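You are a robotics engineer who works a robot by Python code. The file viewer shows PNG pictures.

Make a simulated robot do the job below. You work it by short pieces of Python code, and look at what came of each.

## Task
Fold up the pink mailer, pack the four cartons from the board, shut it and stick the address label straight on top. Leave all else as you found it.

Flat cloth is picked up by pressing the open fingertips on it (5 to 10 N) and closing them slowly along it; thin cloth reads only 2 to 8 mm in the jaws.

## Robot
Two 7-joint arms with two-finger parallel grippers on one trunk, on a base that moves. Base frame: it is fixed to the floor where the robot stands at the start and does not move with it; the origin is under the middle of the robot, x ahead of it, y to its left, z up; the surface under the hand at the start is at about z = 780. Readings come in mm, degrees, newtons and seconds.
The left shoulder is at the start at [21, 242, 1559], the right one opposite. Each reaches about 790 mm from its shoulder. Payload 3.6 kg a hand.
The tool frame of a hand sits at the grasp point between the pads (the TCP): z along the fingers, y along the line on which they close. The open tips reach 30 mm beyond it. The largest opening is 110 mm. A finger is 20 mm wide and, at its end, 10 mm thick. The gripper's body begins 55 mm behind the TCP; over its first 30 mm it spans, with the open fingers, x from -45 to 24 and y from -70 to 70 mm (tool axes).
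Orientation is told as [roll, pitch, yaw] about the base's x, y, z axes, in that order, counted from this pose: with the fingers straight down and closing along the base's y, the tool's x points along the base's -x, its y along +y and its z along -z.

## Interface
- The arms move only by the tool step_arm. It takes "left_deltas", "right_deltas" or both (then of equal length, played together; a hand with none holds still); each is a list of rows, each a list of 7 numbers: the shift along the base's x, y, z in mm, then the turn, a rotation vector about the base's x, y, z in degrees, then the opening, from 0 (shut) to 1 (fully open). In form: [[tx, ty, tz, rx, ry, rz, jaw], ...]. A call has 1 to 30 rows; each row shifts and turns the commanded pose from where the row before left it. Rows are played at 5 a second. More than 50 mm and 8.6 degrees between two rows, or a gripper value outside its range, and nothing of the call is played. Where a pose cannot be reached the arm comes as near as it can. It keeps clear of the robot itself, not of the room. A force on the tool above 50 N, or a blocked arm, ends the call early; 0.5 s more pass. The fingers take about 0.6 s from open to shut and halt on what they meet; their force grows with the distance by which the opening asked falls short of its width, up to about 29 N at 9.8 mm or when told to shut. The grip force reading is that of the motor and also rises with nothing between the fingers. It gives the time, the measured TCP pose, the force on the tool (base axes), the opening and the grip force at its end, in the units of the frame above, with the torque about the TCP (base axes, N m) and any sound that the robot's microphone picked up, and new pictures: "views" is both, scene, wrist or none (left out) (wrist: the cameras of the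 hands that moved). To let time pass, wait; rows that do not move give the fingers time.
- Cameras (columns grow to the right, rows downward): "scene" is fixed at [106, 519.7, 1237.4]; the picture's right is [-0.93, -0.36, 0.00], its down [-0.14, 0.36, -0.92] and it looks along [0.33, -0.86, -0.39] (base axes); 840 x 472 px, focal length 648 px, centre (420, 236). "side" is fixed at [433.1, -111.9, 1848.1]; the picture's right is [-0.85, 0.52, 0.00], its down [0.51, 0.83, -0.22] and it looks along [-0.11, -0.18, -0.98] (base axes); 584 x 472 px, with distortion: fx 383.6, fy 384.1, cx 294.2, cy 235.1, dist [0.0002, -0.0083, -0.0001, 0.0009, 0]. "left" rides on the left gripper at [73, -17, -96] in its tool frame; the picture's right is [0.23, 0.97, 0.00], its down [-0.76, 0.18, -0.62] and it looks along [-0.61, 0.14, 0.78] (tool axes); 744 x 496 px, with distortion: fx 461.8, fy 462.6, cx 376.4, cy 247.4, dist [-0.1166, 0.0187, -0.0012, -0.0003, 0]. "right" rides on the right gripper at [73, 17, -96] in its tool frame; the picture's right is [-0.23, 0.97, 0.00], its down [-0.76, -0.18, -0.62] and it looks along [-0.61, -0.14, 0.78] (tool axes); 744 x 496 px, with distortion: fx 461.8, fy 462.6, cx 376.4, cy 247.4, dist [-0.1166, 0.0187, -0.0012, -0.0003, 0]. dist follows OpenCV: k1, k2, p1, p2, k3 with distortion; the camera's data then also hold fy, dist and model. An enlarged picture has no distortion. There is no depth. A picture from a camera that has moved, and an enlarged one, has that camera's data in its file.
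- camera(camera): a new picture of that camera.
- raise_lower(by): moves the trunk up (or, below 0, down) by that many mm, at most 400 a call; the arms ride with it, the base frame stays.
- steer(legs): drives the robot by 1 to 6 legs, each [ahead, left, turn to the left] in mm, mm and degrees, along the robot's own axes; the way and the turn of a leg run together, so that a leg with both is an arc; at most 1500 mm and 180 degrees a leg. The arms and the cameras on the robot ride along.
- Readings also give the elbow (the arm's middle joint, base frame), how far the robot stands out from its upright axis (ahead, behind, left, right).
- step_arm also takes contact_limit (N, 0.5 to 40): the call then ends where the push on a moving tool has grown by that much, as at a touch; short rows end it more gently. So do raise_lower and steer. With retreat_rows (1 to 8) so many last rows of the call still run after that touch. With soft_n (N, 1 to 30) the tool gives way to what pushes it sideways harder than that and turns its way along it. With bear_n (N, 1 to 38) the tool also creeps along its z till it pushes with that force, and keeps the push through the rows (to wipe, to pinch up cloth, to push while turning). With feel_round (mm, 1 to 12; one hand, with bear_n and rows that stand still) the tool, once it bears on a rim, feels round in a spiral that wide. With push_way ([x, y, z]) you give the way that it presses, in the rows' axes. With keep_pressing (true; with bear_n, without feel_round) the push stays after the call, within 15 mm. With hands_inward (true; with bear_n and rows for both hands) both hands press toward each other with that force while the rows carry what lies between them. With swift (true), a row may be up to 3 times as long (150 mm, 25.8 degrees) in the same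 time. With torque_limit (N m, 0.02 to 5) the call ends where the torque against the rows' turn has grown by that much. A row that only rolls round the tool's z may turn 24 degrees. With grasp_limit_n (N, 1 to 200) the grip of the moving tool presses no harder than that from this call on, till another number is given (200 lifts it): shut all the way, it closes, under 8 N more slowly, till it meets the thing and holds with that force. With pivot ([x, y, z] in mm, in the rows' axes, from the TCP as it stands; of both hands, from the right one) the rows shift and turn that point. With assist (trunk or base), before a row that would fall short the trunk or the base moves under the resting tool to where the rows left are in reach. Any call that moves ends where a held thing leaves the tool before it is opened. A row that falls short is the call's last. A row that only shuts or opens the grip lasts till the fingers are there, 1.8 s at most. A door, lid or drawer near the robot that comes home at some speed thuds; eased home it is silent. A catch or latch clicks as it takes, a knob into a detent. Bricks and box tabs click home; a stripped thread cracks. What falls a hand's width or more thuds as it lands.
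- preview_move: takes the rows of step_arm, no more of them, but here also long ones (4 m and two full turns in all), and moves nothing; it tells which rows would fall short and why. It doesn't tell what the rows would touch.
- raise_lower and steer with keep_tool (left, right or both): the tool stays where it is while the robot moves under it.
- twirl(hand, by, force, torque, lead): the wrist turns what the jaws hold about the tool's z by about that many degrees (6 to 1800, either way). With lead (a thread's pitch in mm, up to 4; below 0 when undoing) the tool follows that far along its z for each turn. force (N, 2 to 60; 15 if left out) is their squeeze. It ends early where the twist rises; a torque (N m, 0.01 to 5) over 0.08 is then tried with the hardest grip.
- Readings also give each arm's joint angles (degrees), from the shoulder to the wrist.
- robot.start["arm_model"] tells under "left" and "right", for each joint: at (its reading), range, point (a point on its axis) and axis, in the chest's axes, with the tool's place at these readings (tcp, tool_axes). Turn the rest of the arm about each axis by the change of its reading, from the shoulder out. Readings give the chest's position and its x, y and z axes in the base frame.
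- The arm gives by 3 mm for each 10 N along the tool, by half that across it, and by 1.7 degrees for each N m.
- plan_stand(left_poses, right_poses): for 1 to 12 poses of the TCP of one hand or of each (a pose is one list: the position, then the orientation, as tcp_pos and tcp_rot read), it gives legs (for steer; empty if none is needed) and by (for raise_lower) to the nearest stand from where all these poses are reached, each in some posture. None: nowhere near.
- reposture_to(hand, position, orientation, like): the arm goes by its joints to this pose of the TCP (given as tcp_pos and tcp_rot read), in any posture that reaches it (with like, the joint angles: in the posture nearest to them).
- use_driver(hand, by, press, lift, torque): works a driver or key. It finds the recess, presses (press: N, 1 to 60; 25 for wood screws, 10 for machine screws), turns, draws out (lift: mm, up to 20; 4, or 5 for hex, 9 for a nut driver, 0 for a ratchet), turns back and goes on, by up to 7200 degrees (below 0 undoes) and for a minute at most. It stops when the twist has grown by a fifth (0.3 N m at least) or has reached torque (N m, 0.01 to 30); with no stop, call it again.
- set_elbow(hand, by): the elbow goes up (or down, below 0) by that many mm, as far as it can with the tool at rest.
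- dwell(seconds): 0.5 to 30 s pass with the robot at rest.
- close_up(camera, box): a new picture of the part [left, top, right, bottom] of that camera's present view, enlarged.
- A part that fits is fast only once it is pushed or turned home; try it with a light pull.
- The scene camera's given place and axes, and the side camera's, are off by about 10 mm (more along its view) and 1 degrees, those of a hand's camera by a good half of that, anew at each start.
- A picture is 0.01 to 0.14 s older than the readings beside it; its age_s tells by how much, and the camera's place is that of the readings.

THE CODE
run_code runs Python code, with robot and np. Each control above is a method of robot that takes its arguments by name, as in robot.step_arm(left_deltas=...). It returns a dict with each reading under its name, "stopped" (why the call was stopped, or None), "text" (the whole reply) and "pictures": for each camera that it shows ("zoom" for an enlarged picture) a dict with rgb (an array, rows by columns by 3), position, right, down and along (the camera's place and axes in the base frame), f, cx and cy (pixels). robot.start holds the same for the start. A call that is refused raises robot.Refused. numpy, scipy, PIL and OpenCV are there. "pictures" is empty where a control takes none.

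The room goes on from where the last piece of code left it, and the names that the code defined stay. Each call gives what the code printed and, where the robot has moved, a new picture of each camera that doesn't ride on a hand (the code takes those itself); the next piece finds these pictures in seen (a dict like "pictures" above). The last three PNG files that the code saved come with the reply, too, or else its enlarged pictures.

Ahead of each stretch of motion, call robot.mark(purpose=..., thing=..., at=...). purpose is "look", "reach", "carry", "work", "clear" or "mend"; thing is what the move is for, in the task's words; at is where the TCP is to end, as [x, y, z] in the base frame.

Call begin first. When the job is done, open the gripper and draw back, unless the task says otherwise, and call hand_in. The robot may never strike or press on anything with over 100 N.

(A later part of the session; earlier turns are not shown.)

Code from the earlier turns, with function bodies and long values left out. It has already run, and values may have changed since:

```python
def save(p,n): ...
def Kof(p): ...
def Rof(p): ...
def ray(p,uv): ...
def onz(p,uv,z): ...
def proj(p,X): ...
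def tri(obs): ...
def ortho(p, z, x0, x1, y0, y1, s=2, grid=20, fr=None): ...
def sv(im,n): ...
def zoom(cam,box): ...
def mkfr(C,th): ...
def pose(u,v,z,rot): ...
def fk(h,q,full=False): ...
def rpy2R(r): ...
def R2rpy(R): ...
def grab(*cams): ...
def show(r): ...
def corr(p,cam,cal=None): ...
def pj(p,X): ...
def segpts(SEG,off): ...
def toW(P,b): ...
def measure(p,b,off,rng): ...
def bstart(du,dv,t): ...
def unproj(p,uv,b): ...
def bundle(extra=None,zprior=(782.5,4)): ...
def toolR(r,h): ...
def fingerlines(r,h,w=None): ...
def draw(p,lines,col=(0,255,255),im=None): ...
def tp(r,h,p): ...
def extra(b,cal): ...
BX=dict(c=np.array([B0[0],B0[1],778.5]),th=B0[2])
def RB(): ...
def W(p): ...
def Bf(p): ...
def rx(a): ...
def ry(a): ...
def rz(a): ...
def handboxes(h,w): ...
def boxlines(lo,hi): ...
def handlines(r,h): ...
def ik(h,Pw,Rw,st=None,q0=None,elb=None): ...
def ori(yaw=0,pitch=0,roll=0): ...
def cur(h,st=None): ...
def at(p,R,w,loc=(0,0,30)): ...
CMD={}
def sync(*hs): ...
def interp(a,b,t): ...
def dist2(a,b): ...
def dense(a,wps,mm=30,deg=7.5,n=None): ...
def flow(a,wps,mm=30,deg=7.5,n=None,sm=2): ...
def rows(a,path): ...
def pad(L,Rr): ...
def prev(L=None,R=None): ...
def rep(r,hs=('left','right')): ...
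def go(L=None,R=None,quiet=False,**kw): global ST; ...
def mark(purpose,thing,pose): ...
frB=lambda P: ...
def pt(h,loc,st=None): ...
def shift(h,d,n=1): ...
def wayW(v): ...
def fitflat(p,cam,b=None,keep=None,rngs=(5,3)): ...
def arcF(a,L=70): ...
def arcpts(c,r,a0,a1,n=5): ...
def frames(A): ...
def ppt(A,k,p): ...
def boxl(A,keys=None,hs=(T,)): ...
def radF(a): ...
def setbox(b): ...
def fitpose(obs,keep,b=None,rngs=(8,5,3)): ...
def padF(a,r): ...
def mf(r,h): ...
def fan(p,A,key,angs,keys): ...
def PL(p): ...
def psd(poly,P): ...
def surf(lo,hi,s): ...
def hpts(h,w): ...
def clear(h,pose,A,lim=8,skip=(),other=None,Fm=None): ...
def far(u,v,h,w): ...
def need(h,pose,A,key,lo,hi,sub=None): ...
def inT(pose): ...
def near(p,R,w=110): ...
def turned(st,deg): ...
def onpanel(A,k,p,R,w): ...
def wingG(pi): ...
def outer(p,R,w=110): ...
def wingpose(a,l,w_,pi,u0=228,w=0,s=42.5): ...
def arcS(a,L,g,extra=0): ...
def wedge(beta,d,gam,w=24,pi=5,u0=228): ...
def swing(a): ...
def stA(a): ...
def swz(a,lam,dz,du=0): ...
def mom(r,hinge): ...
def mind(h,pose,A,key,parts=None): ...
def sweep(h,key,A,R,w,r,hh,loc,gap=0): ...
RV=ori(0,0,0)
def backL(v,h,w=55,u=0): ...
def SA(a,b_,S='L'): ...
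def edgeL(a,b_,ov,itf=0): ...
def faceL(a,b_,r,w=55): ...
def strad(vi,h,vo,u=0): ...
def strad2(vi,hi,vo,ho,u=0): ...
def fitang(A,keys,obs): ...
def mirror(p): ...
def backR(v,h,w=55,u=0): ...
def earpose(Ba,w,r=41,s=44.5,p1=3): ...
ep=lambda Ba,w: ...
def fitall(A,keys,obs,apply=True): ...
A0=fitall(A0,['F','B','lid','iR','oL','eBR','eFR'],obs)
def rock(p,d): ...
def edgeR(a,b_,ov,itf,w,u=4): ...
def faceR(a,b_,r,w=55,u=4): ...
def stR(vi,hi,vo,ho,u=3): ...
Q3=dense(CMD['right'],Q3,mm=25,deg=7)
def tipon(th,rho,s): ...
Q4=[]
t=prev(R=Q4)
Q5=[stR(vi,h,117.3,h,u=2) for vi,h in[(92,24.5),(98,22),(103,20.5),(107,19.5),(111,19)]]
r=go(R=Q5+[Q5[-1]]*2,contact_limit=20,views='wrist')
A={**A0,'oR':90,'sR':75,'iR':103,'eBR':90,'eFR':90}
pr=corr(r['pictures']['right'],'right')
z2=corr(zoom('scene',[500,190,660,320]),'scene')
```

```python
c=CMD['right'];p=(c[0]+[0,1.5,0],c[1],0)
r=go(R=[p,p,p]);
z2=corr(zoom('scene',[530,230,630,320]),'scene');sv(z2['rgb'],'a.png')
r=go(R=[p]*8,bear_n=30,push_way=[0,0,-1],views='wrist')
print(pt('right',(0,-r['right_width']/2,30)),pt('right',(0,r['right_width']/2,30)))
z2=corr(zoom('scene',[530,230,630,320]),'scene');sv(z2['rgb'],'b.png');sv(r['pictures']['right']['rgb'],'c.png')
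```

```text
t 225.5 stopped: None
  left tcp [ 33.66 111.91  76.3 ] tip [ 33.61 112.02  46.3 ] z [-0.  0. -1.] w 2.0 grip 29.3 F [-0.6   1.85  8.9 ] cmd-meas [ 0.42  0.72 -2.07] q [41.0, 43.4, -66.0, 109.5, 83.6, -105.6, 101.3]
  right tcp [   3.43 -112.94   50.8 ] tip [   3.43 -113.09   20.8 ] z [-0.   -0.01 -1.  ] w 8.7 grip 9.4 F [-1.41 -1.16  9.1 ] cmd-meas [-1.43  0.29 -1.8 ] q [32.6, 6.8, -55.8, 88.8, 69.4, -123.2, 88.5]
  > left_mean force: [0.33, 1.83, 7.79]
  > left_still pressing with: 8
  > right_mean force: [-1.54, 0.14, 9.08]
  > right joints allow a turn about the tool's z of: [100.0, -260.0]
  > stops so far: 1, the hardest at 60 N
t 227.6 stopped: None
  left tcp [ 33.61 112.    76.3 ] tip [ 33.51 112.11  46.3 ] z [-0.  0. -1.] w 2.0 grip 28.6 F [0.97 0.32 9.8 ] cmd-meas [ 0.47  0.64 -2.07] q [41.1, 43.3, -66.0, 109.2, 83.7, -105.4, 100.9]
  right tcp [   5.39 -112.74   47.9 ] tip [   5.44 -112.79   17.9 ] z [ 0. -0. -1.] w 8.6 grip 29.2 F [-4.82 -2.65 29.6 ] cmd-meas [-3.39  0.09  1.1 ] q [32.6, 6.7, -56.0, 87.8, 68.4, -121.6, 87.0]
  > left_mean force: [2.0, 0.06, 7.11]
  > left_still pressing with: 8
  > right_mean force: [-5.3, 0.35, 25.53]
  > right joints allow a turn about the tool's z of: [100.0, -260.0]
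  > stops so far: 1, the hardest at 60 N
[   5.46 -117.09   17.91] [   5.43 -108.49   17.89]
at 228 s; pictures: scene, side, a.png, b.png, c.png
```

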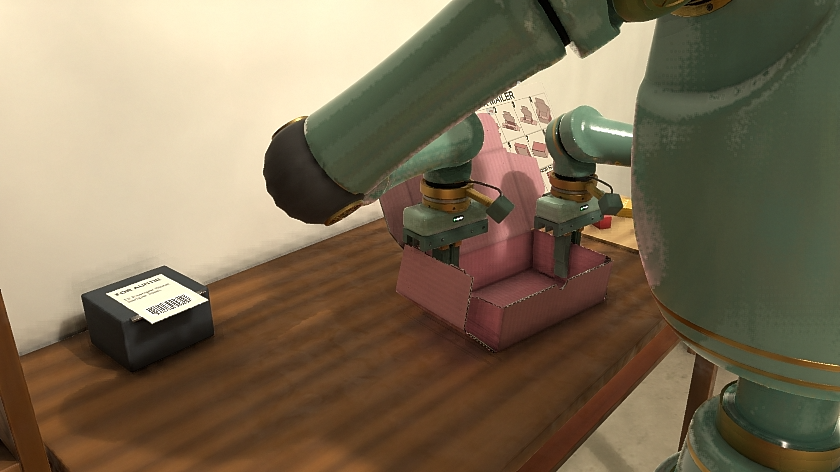

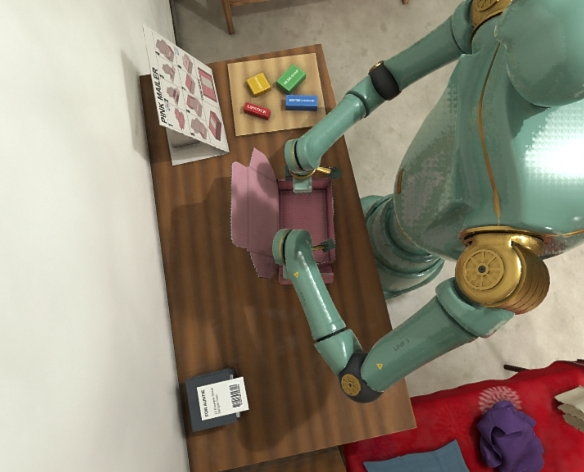

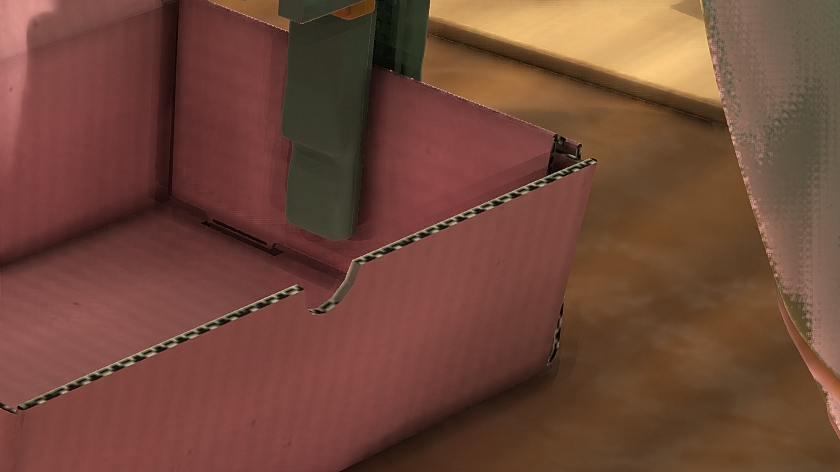

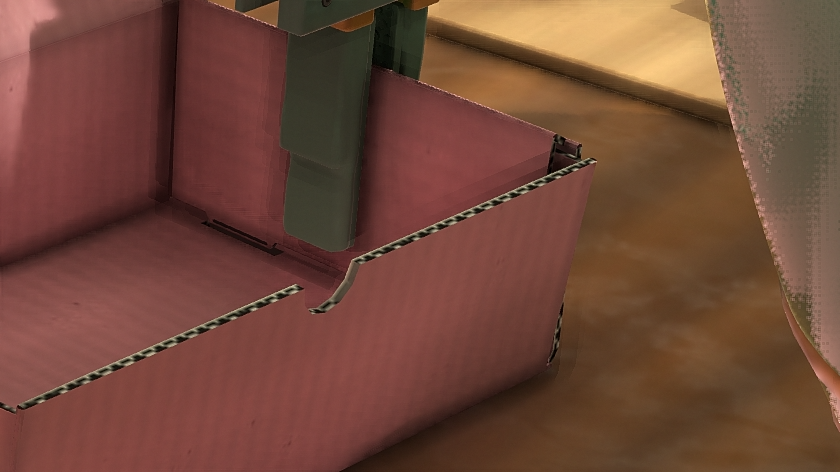

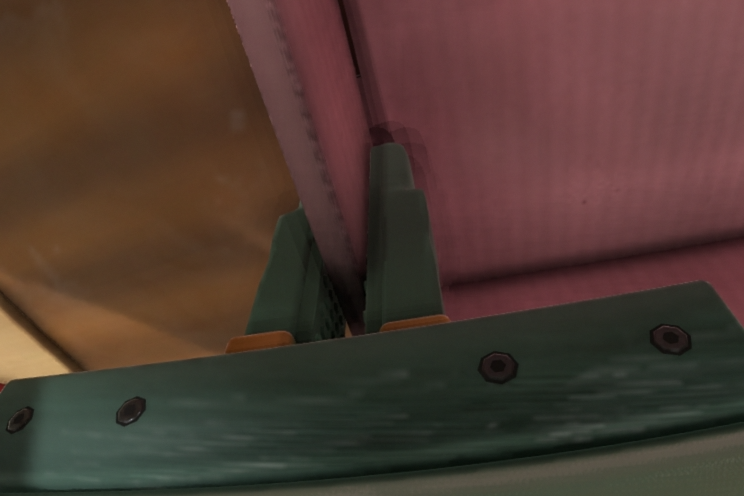

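```python
rc=robot.camera(camera='right');print(rc['text'][:900])
m=cur('right');piv=np.array([m[0][0],m[0][1],45.])
def tiltR(p,d,piv,w):
    Rr=ry(-d);return (piv+Rr@(p[0]-piv),Rr@p[1],w)
A0.update(oR=90,sR=68,iR=112,eBR=90,eFR=90,F=82,B=89)
for d in (0,11,22,33):
    p=tiltR(m,d,piv,9);print(d,(p[0]+30*p[1][:,2]).round(1),(p[0]+p[1]@[24,0,-55]).round(1),clear('right',p,A0,lim=12,skip=['oR','iR','eBR','eFR'],other=cur('left')))
p=tiltR(m,33,piv,9);p=(p[0]+[0,0,-8.5],p[1],9);print(clear('right',p,A0,lim=12,skip=['oR','iR','eBR','eFR'],other=cur('left')))
old=CMD['right'];CMD['right']=m;print(prev(R=[tiltR(m,d,piv,9) for d in (7,14,21,27,33)]+[p]));CMD['right']=old
sv(zoom('scene',[520,170,620,270])['rgb'],'a.png')
```

```text
taken
0 [   5.4 -112.8   17.9] [ -18.7 -112.7  102.9] [(1.0, 'finm', 'sR'), (1.5, 'finp', 'sR'), (11.3, 'clampp', 'sR')]
11 [  10.6 -112.8   18.4] [ -29.3 -112.7   97.2] [(0.6, 'finm', 'sR'), (1.2, 'finp', 'sR'), (8.3, 'clampp', 'sR'), (9.9, 'clampm', 'sR')]
22 [  15.6 -112.8   19.9] [ -38.6 -112.7   89.6] [(0.6, 'finm', 'sR'), (1.2, 'finp', 'sR'), (4.2, 'clampp', 'sR'), (5.8, 'clampm', 'sR')]
33 [  20.2 -112.8   22.3] [ -46.3 -112.7   80.4] [(0.6, 'finm', 'sR'), (0.7, 'clampm', 'sR'), (1.2, 'finp', 'sR'), (1.3, 'clampp', 'sR'), (6.0, 'body', 'sR')]
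[(-1.1, 'body', 'sR'), (0.6, 'finm', 'sR'), (0.7, 'clampm', 'sR'), (1.3, 'clampp', 'sR'), (1.3, 'finp', 'sR'), (5.3, 'tipp', 'floor'), (5.5, 'tipm', 'floor'), (8.3, 'tipp', 'table'), (8.4, 'tipm', 'table')]
every row is in reach
at 228 s; pictures: scene, side, a.png
```

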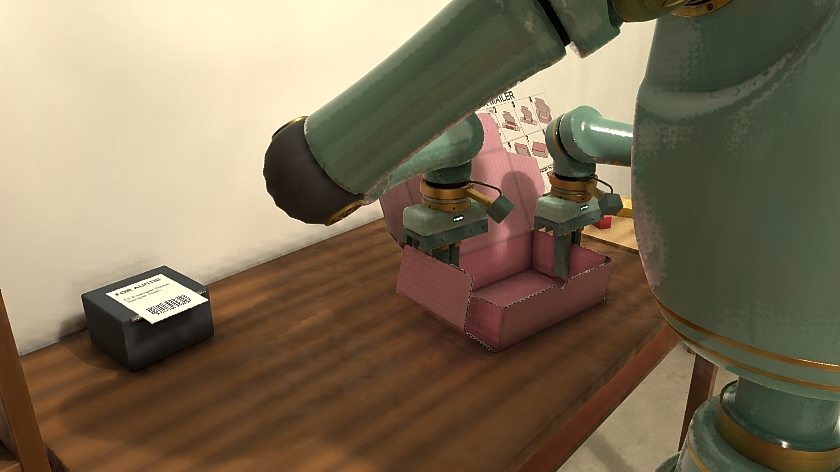

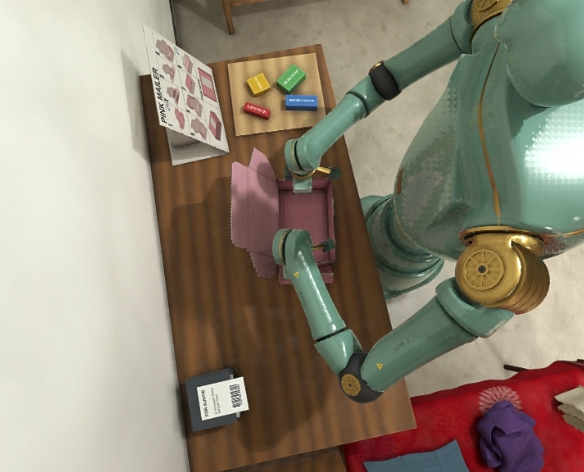

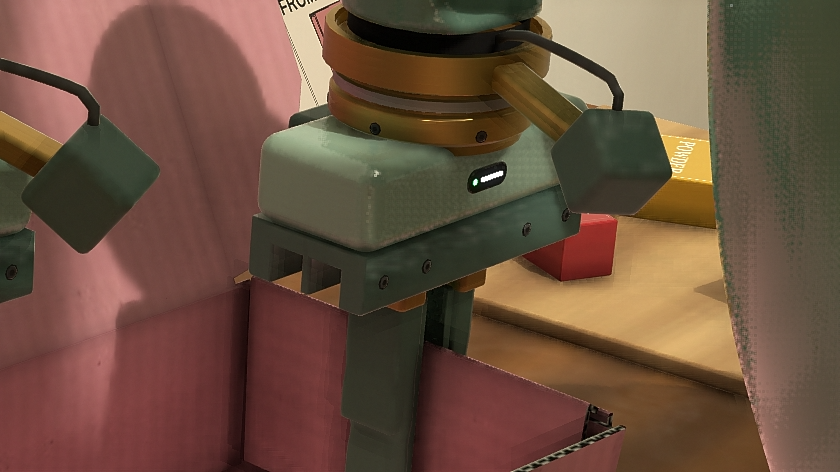

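```python
r=robot.dwell(seconds=0.5);ST=r;F=mf(r,'right');print(F)
m=cur('right');CMD['right']=(m[0]-[0.15*F[0],0.15*F[1],0.3*F[2]],m[1],0)
m=(m[0]+[0,0,-.5],m[1],5.5);piv=np.array([m[0][0],m[0][1],45.])
path=[m,m]+[tiltR(m,d,piv,5.5) for d in (5,11,17,23,28,33)]
mark('work','top of the right side wall of the pink mailer',path[-1]);r=go(R=path)
z2=corr(zoom('scene',[500,190,660,320]),'scene');sv(draw(z2,boxl(A0,['F','oR','sR','iR','floor','B'])),'a.png')
z1=corr(zoom('side',[240,125,370,300]),'side');sv(draw(z1,boxl(A0)),'c.png')
```

```text
[-5.19 -2.24 29.29]
t 230.2 stopped: None
  left tcp [ 33.56 113.7   75.1 ] tip [ 33.3  113.81  45.1 ] z [-0.01  0.   -1.  ] w 2.0 grip 29.5 F [1.03 1.63 7.9 ] cmd-meas [ 0.53 -1.06 -0.87] q [41.1, 43.4, -65.9, 109.3, 84.0, -105.5, 101.0]
  right tcp [  -0.19 -113.86   43.8 ] tip [  15.8  -113.79   18.41] z [ 0.53  0.   -0.85] w 9.1 grip 10.4 F [-1.47 -2.46  1.  ] cmd-meas [4.27 1.13 3.21] q [25.0, 17.6, -68.3, 103.9, 25.6, -93.4, 88.0]
  > left_still pressing with: 8
  > right joints allow a turn about the tool's z of: [100.0, -330.0]
  > stops so far: 1, the hardest at 60 N
at 230 s; pictures: scene, side, a.png, c.png
```

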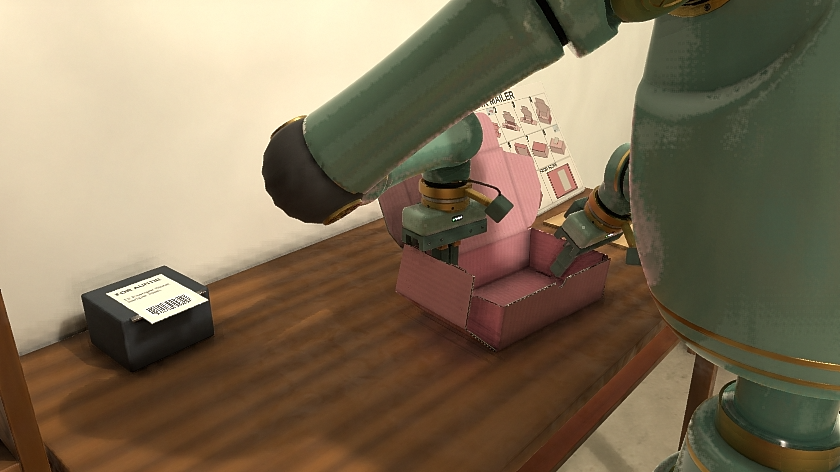

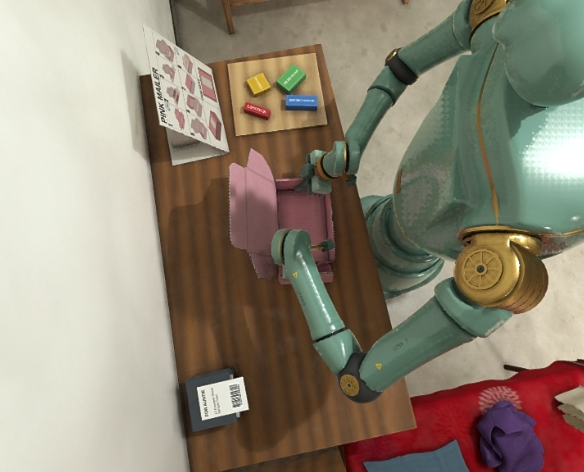

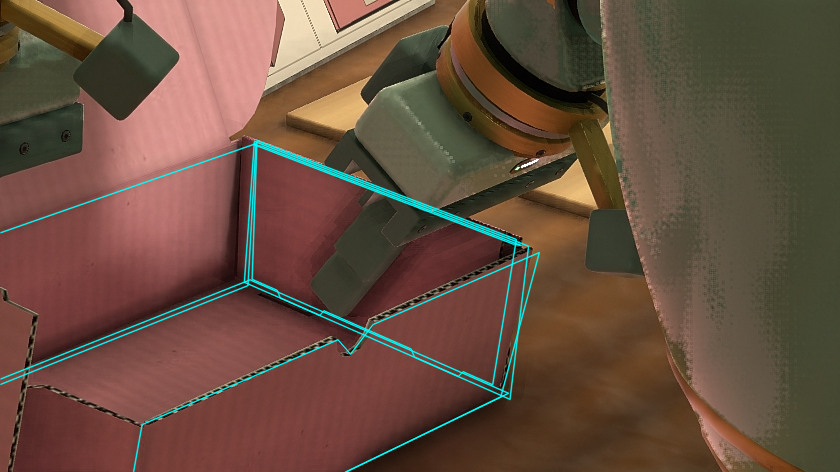

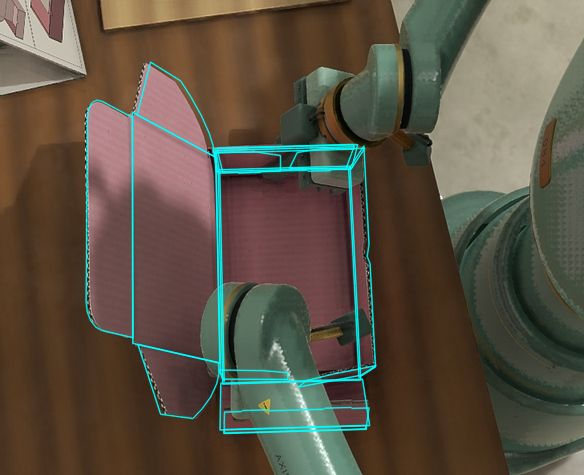

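```python
sync('right');CMD['right']=(*CMD['right'][:2],5.5)
r=go(R=[CMD['right']]*9,bear_n=34,push_way=[0,0,-1]);print(r['text'][-600:])
m=cur('right');print('edge',m[0]+m[1]@[24,0,-55])
z2=corr(zoom('scene',[515,225,615,315]),'scene');sv(z2['rgb'],'a.png')
sv(grab('right')[0]['rgb'],'b.png')
```

```text
t 232.1 stopped: None
  left tcp [ 32.52 113.91  74.6 ] tip [ 32.52 114.06  44.6 ] z [ 0.    0.01 -1.  ] w 2.0 grip 29.2 F [2.08 2.81 6.8 ] cmd-meas [ 1.57 -1.27 -0.37] q [40.9, 43.4, -66.0, 109.2, 83.3, -105.3, 101.0]
  right tcp [  -0.13 -113.37   39.3 ] tip [  15.99 -113.26   14.  ] z [ 0.54  0.   -0.84] w 9.2 grip 11.3 F [-3.82 -7.61 32.7 ] cmd-meas [-0.06 -0.5   4.5 ] q [24.9, 17.3, -68.4, 102.4, 24.6, -91.8, 87.6]
  > left_mean force: [2.91, 0.72, 7.18]
  > left_still pressing with: 8
  > right_mean force: [-5.47, -3.48, 25.97]
  > right joints allow a turn about the tool's z of: [100.0, -320.0]
  > stops so far: 1, the hardest at 60 N
-4.7, 32.7]
right_mean force: [-5.47, -3.48, 25.97]
right_wrist_torque: [0.43, 0.62, 0.23]
right_width: 9.2
right_grasp_force: 11.3
right_joint angles: [24.9, 17.3, -68.4, 102.4, 24.6, -91.8, 87.6]
right_elbow: [-124.9, -504.5, 983.0]
right joints allow a turn about the tool's z of: [100.0, -320.0]
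trunk travel left (down, up): [-385.0, 378.0]
robot x, y, heading: [-52.6, -158.6, -40.0]
stands out: [425.0, 323.0, 509.0, 373.0]
chest position: [-28.9, -180.2, 1271.3]
chest axes: [[0.762, -0.6426, -0.0806], [0.6447, 0.7644, 0.0006], [0.0612, -0.0524, 0.9967]]
stops so far: 1, the hardest at 60 N
edge [ -49.92 -113.82   72.79]
at 233 s; pictures: scene, side, a.png, b.png
```

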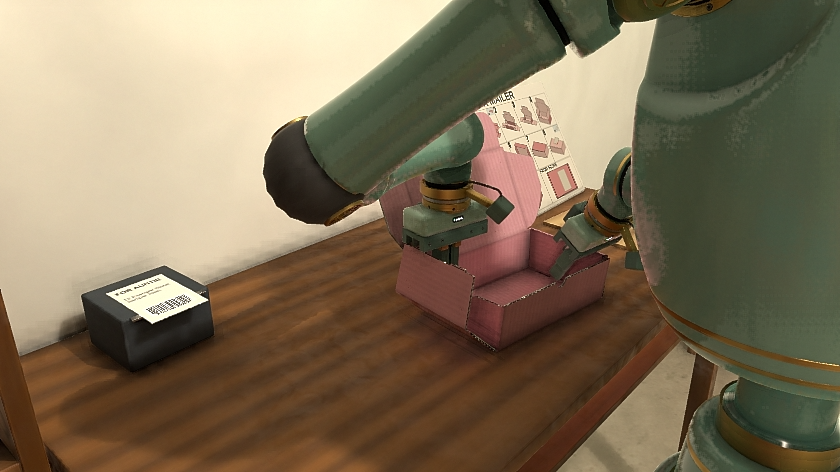

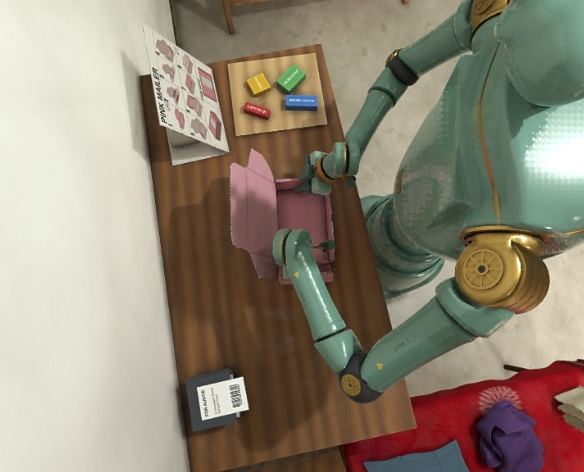

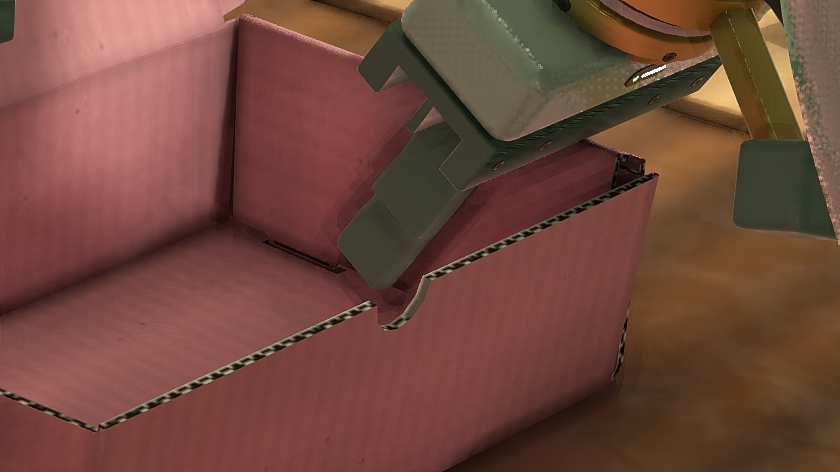

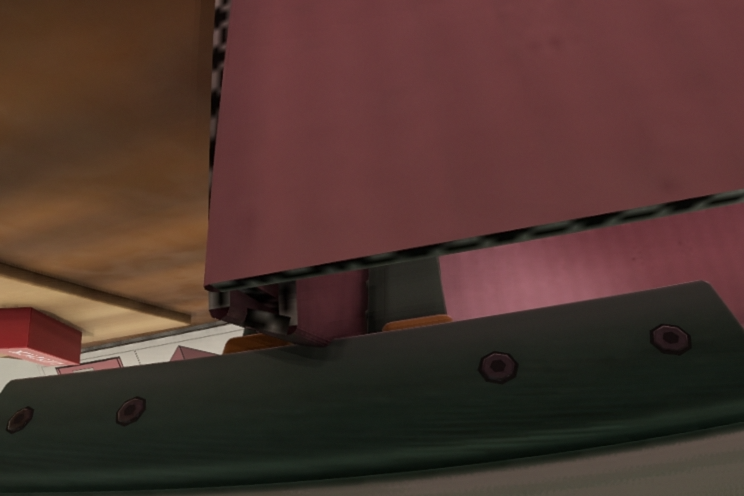

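```python
print([k for k in r if k not in ('pictures',)]);print(r['text'][:700])
za=zoom('right',[195,255,345,355]);im=np.clip(za['rgb'].astype(float)*2.2,0,255).astype('uint8');sv(im,'a.png')
zb=zoom('scene',[535,262,575,288]);im=np.clip(zb['rgb'].astype(float)*1.8,0,255).astype('uint8');sv(im,'b.png')
zc=zoom('scene',[590,245,620,268]);im=np.clip(zc['rgb'].astype(float)*1.8,0,255).astype('uint8');sv(im,'c.png')
```

```text
['stopped', 'text', 'time_s', 'left_tcp_pos', 'left_tcp_rot', 'left_ft_force', 'left_mean force', 'left_still pressing with', 'left_wrist_torque', 'left_width', 'left_grasp_force', 'left_joint angles', 'left_elbow', 'right_tcp_pos', 'right_tcp_rot', 'right_ft_force', 'right_mean force', 'right_wrist_torque', 'right_width', 'right_grasp_force', 'right_joint angles', 'right_elbow', "right joints allow a turn about the tool's z of", 'trunk travel left (down, up)', 'robot x, y, heading', 'stands out', 'chest position', 'chest axes', 'stops so far']
time_s: 232.1
left_tcp_pos: [364.3, -243.0, 853.9]
left_tcp_rot: [0.3, 0.0, -31.0]
left_ft_force: [3.2, 1.4, 6.8]
left_mean force: [2.91, 0.72, 7.18]
left_still pressing with: 8
left_wrist_torque: [-0.08, -0.33, 0.1]
left_width: 2.0
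left_grasp_force: 29.2
left_joint angles: [40.9, 43.4, -66.0, 109.2, 83.3, -105.3, 101.0]
left_elbow: [388.5, 43.9, 1077.9]
right_tcp_pos: [222.9, -423.9, 818.6]
right_tcp_rot: [-0.2, -32.5, -29.1]
right_ft_force: [-7.1, -4.7, 32.7]
right_mean force: [-5.47, -3.48, 25.97]
right_wrist_torque: [0.43, 0.62, 0.23]
right_width: 9.2
right_grasp_force: 11.3
right_joint angles: [24.9, 17.3, -68.4, 102.4, 24.6, -91.8, 87.6]
right_elbow: [-124.9, -504.5, 983.0]
right joint
at 233 s; pictures: a.png, b.png, c.png
```

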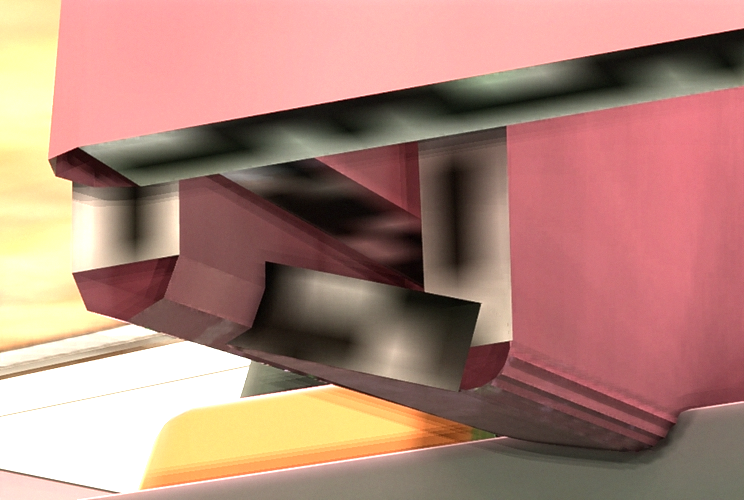

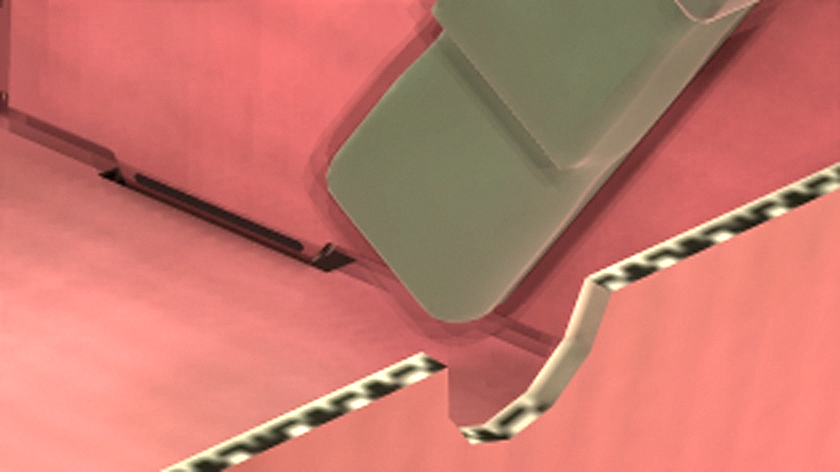

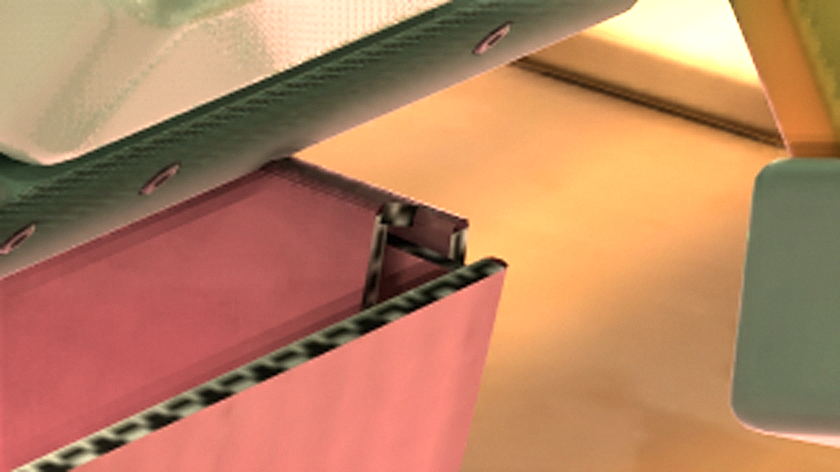

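```python
c=CMD['right']
r=go(R=[(c[0],c[1],9.5)]*7,bear_n=38,push_way=[0,0,-1])
m=cur('right');print('edge',m[0]+m[1]@[24,0,-55])
za=zoom('right',[195,255,345,355]);sv(np.clip(za['rgb'].astype(float)*2.2,0,255).astype('uint8'),'a.png')
zb=zoom('scene',[535,262,575,288]);sv(np.clip(zb['rgb'].astype(float)*1.8,0,255).astype('uint8'),'b.png')
zc=zoom('scene',[590,245,620,268]);sv(np.clip(zc['rgb'].astype(float)*1.8,0,255).astype('uint8'),'c.png')
```

```text
t 235.0 stopped: None
  left tcp [ 32.38 113.94  74.5 ] tip [ 32.44 114.1   44.5 ] z [ 0.    0.01 -1.  ] w 2.0 grip 29.6 F [1.06 2.57 6.2 ] cmd-meas [ 1.71 -1.31 -0.27] q [40.9, 43.4, -66.0, 109.3, 83.2, -105.3, 101.0]
  right tcp [   0.4  -111.68   35.4 ] tip [  15.94 -111.43    9.74] z [ 0.52  0.01 -0.86] w 11.0 grip 1.7 F [-4.86 -8.21 38.6 ] cmd-meas [-0.59 -2.18  8.4 ] q [25.0, 17.1, -68.1, 101.7, 25.8, -91.5, 87.1]
  > left_mean force: [2.83, 0.95, 7.8]
  > left_still pressing with: 8
  > right_mean force: [-6.85, -4.03, 37.39]
  > right joints allow a turn about the tool's z of: [100.0, -320.0]
  > heard: click, click
  > stops so far: 1, the hardest at 60 N
edge [ -48.61 -112.33   70.01]
at 235 s; pictures: scene, side, a.png, b.png, c.png
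```

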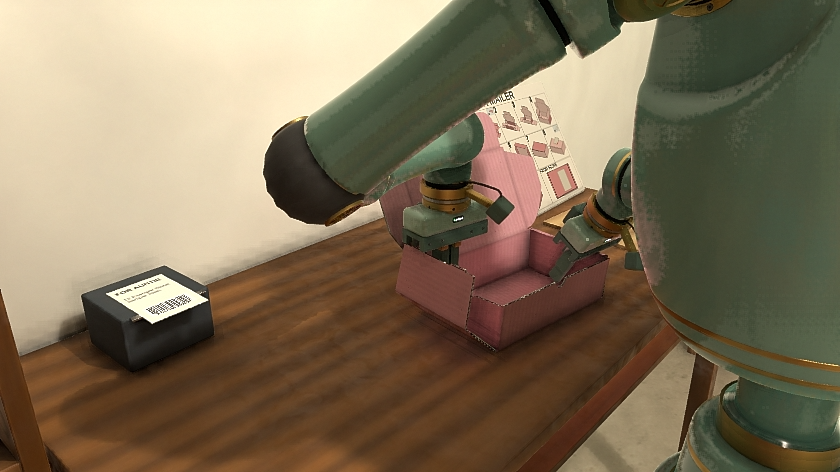

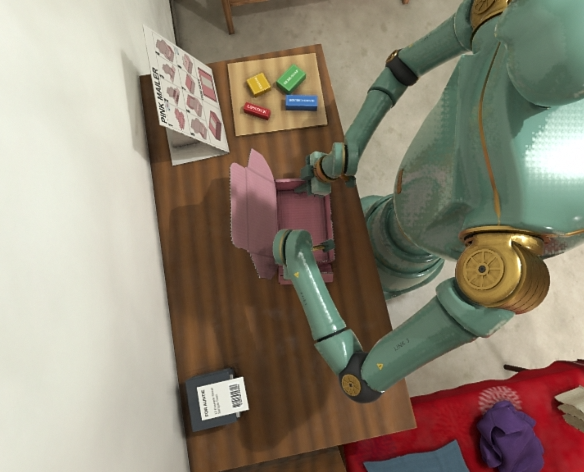

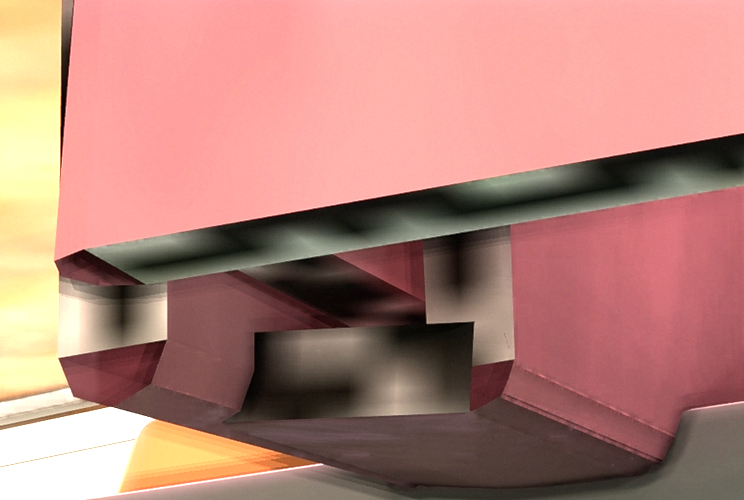

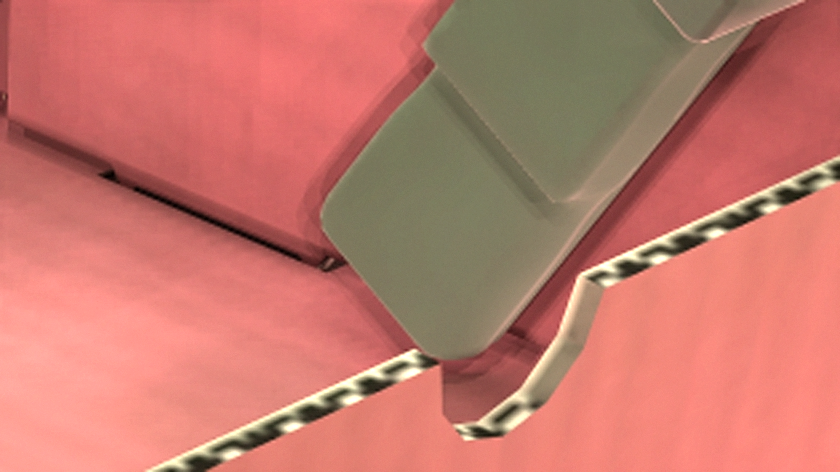

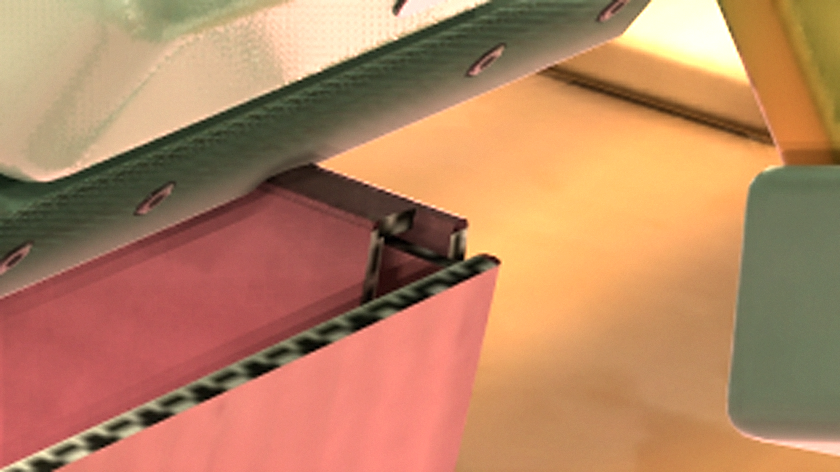

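```python
c=CMD['right'];mark('work','hold the pink mailer by its right side wall',c)
r=go(R=[(c[0],c[1],0)]*5,bear_n=18,push_way=[0,0,-1],keep_pressing=True)
A0.update(sR=88,iR=92,F=83.5)
z1=corr(zoom('side',[240,140,360,300]),'side');sv(z1['rgb'],'a.png')
z2=corr(zoom('scene',[385,215,625,360]),'scene');sv(z2['rgb'],'b.png');sv(draw(z2,boxl(A0)),'c.png')
```

```text
t 236.4 stopped: None
  left tcp [ 32.47 113.99  74.6 ] tip [ 32.47 114.15  44.6 ] z [ 0.    0.01 -1.  ] w 2.0 grip 29.1 F [0.36 2.39 7.8 ] cmd-meas [ 1.62 -1.36 -0.37] q [41.0, 43.4, -66.0, 109.4, 83.3, -105.4, 101.2]
  right tcp [   0.3  -112.31   35.4 ] tip [  15.8  -112.16    9.71] z [ 0.52  0.   -0.86] w 8.6 grip 29.0 F [ 0.02 -5.06 18.9 ] cmd-meas [-0.49 -1.55  8.4 ] q [24.8, 17.0, -67.9, 101.9, 25.9, -92.1, 86.9]
  > left_mean force: [0.66, 2.18, 7.8]
  > left_still pressing with: 8
  > right_mean force: [-3.41, -3.89, 18.51]
  > right_still pressing with: 18
  > right joints allow a turn about the tool's z of: [100.0, -320.0]
  > stops so far: 1, the hardest at 60 N
at 236 s; pictures: scene, side, a.png, b.png, c.png
```

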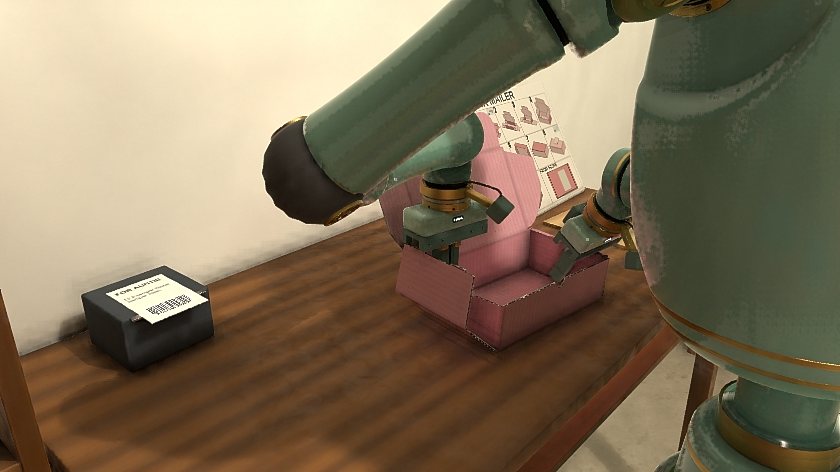

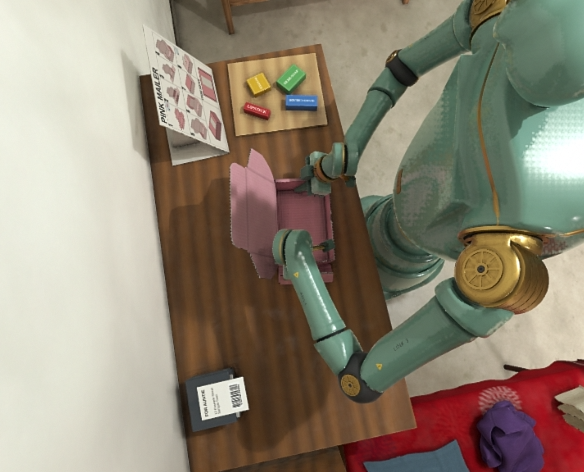

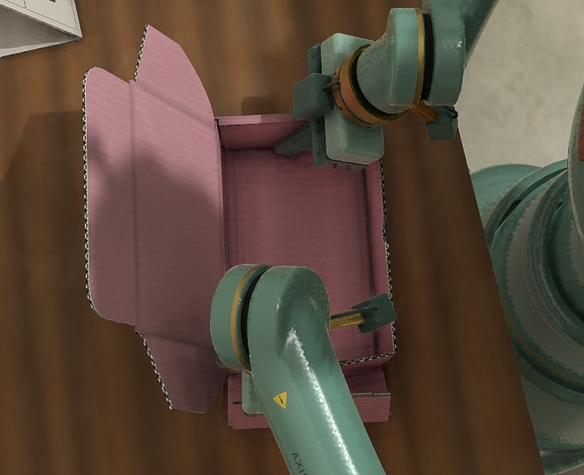

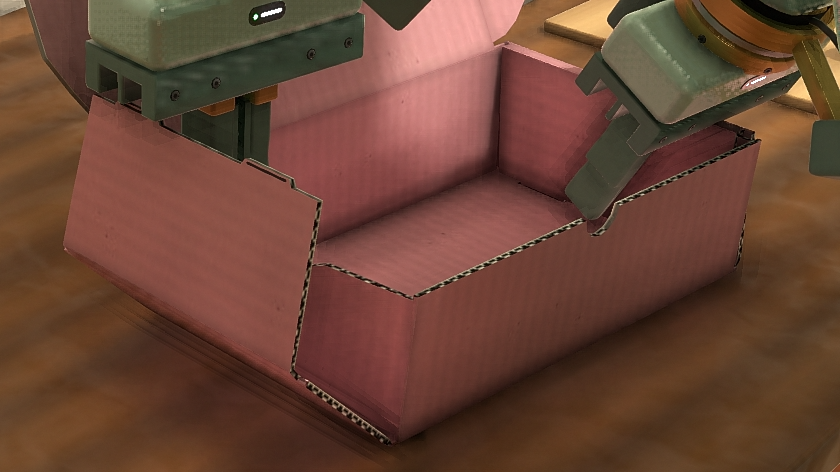

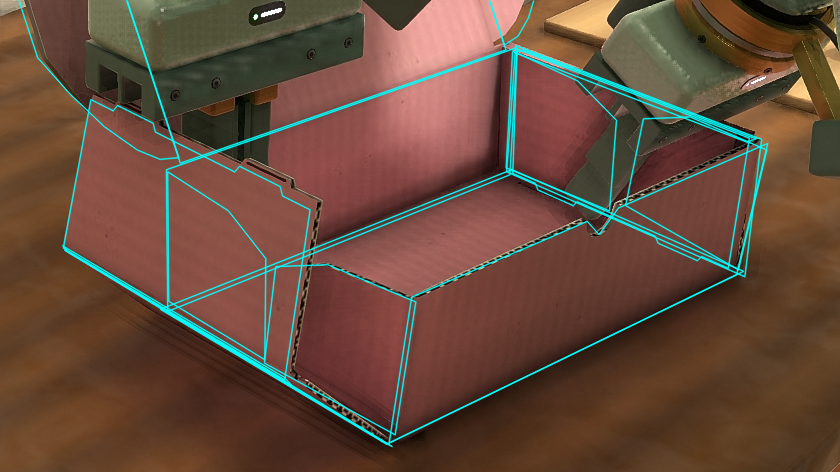

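```python
obs=[(z2,'F',[-140.8,113,1.5],(413,298)),(z2,'F',[-140.8,-113,1.5],(759,140)),(z2,'oL',[-73,116,1.5],(391,441)),(z2,'oR',[-73,-116,1.5],(740,265)),(z2,'oL',[-73,185.5,1.5],(301,381)),(z2,'iL',[-66,259,1.5],(320,202)),(z2,'iL',[66,259,0],(92,96)),(z2,'iL',[69,192,0],(65,248)),(z2,'floor',[69.5,-108,3],(499,168)),
(z1,'oL',[73,185.5,0],(232,428)),(z1,'oL',[-73,185.5,0],(389,421)),(z1,'F',[-140.8,113,1.5],(394,354)),(z1,'B',[140.5,-113,1.5],(217,119))]
A0=fitall(A0,['F','B','oL','iL'],obs)
print('edge',ppt(A0,'iL',[0,259,0]),'right tip',pt('right',(0,0,30)),'left tip',pt('left',(0,0,30)))
m=cur('left');CMD['left']=(m[0]+[0,0,-2.4],m[1],0)
e=ppt(A0,'iL',[0,259,0])
pL=[(m[0]+[0,0,0],m[1],22)]*2+flow((m[0],m[1],22),[at([30,114,100],RV,22),at([20,130,137],RV,26),backL(e[1]+2,136,50,u=3),backL(e[1]+9,122,55,u=2),backL(e[1]+8,106,55,u=2)],mm=22,sm=1)
Ab={**A0,'B':84}
for p in pL: print((p[0]+30*p[1][:,2]).round(1),round(p[2]),clear('left',p,Ab,lim=6,other=cur('right')))
def stL(vi,hi,vo,ho,u=2): return strad2(vi,hi,vo,ho,u)
def faceL2(a,b_,r,w=55,u=2):
    e=ppt(SA(a,b_),'iL',[0,192+r,0]);return backL(e[1],e[2],w,u)
L3=[faceL2(52,52,50),faceL2(61,52,49,58)]+[stL(*t) for t in[(120,111,180,106),(102,107,164,96),(87,101,151,84),(77,94,143,72),(72,88,133,63),(70,84,123,61),(69,81,117.5,61)]]
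L3=dense(pL[-1],L3,mm=25,deg=7)
print([clear('left',p,Ab,lim=6,other=cur('right'),skip=['oL','sL','iL','eBL','eFL']) for p in L3]);print(prev(L=pL+L3))
```

```text
shift [ 3.4 -1.1  0. ] turn 0.95 {'F': np.float64(84.5), 'B': np.float64(90.0), 'oL': np.float64(42.3), 'iL': np.float64(52.6)} res mm [ 0.1 -1.7  1.  -0.9  0.   1.9 -0.1  2.2  0.   2.4 -0.4  0.7  0.3  0.  -2.9 -1.1 -1.9  1.6 -4.5 -1.   1.2 -1.4  0.  -0.2  0.   0.2]
edge [  0.   155.65 118.53] right tip [  10.57 -111.24    9.71] left tip [ 30.98 114.77  44.6 ]
[ 31.  114.8  44.6] 22 []
[ 31.  114.8  44.6] 22 []
[ 30.6 114.5  66.2] 22 []
[ 29.7 115.1  87.6] 22 []
[ 27.  118.9 108.2] 23 []
[ 22.4 127.7 125.2] 26 [(4.8, 'tipp', 'iL')]
[ 17.  142.4 134.5] 31 []
[ 11.4 161.8 136.5] 38 []
[  6.3 181.5 133.9] 46 []
[  3.1 195.5 123.9] 52 []
[  2.  201.1 106. ] 55 [(4.5, 'tipm', 'iL')]
[[], [], [], [], [], [], [], [], []]
every row is in reach
at 236 s; pictures: scene, side
```

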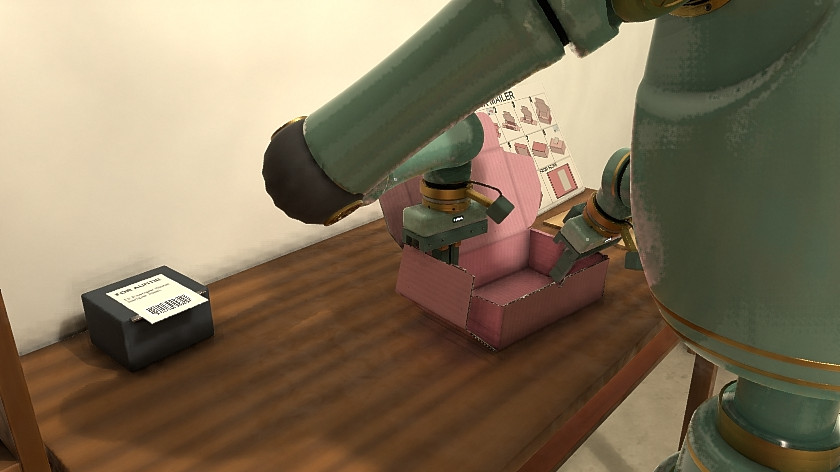

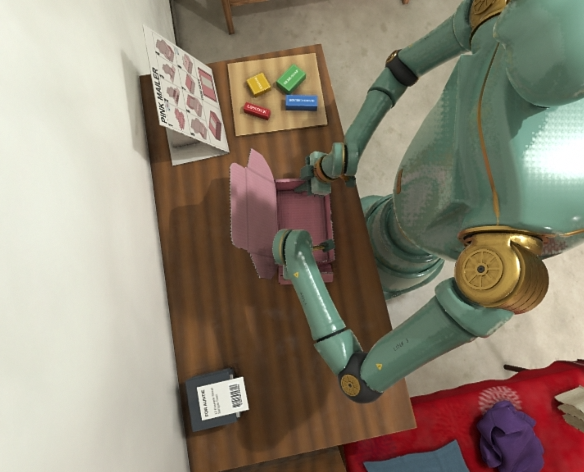

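```python
cc=W([0,1.5,0]);setbox([cc[0],cc[1],BX['th']])
m=cur('left');e=ppt(A0,'iL',[0,259,0])-[0,1,0]
pL=[(m[0],m[1],22)]*2+flow((m[0],m[1],22),[at([30,112,104],RV,22),at([20,124,139],RV,26),backL(e[1]+2,137,50,u=3),backL(e[1]+10,122,55,u=2),backL(e[1]+9,106,55,u=2)],mm=22,sm=1)
L3=[faceL2(52,52,50),faceL2(61,52,49,58)]+[stL(*t) for t in[(120,111,180,106),(102,107,164,96),(87,101,151,84),(77,94,143,72),(72,88,133,63),(70,84,123,61),(69,81,117.5,61)]]
L3=dense(pL[-1],L3,mm=25,deg=7)
mark('reach','left side wall of the pink mailer',pL[-1]);r=go(L=pL,quiet=True)
if not r['stopped']:
    mark('work','left side wall of the pink mailer',L3[-1]);r=go(L=L3+[L3[-1]],contact_limit=8,views='wrist')
    print(pt('left',(0,r['left_width']/2,30)),pt('left',(0,-r['left_width']/2,30)))
    A={**A0,'oL':90,'sL':25,'iL':62,'eBL':90,'eFL':90}
    pl=corr(r['pictures']['left'],'left');sv(draw(pl,boxl(A)),'a.png')
    z2=corr(zoom('scene',[400,215,625,360]),'scene');sv(draw(z2,boxl(A,['F','B','eFL','oL','sL','iL','floor'])),'b.png');sv(z2['rgb'],'c.png')
```

```text
t 244.7 stopped: None
  left tcp [  0.11 102.82 100.  ] tip [-0.37 91.15 72.37] z [-0.02 -0.39 -0.92] w 52.8 grip 0.9 F [1.01 0.44 1.4 ] cmd-meas [ 1.89  1.87 -1.27] q [29.2, 54.5, -55.6, 118.8, 82.6, -77.2, 84.1]
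  right tcp [  -4.77 -112.09   35.6 ] tip [  10.73 -112.2     9.91] z [ 0.52 -0.   -0.86] w 8.6 grip 29.2 F [-0.44 -4.58 16.  ] cmd-meas [-0.68 -2.09  8.2 ] q [24.7, 16.9, -67.9, 101.8, 25.8, -92.2, 87.0]
  > right_still pressing with: 18
  > left joints allow a turn about the tool's z of: [250.0, -90.0]
  > stops so far: 1, the hardest at 60 N
[ -0.2  115.47  62.09] [-0.55 66.83 82.64]
at 245 s; pictures: scene, side, a.png, b.png, c.png
```

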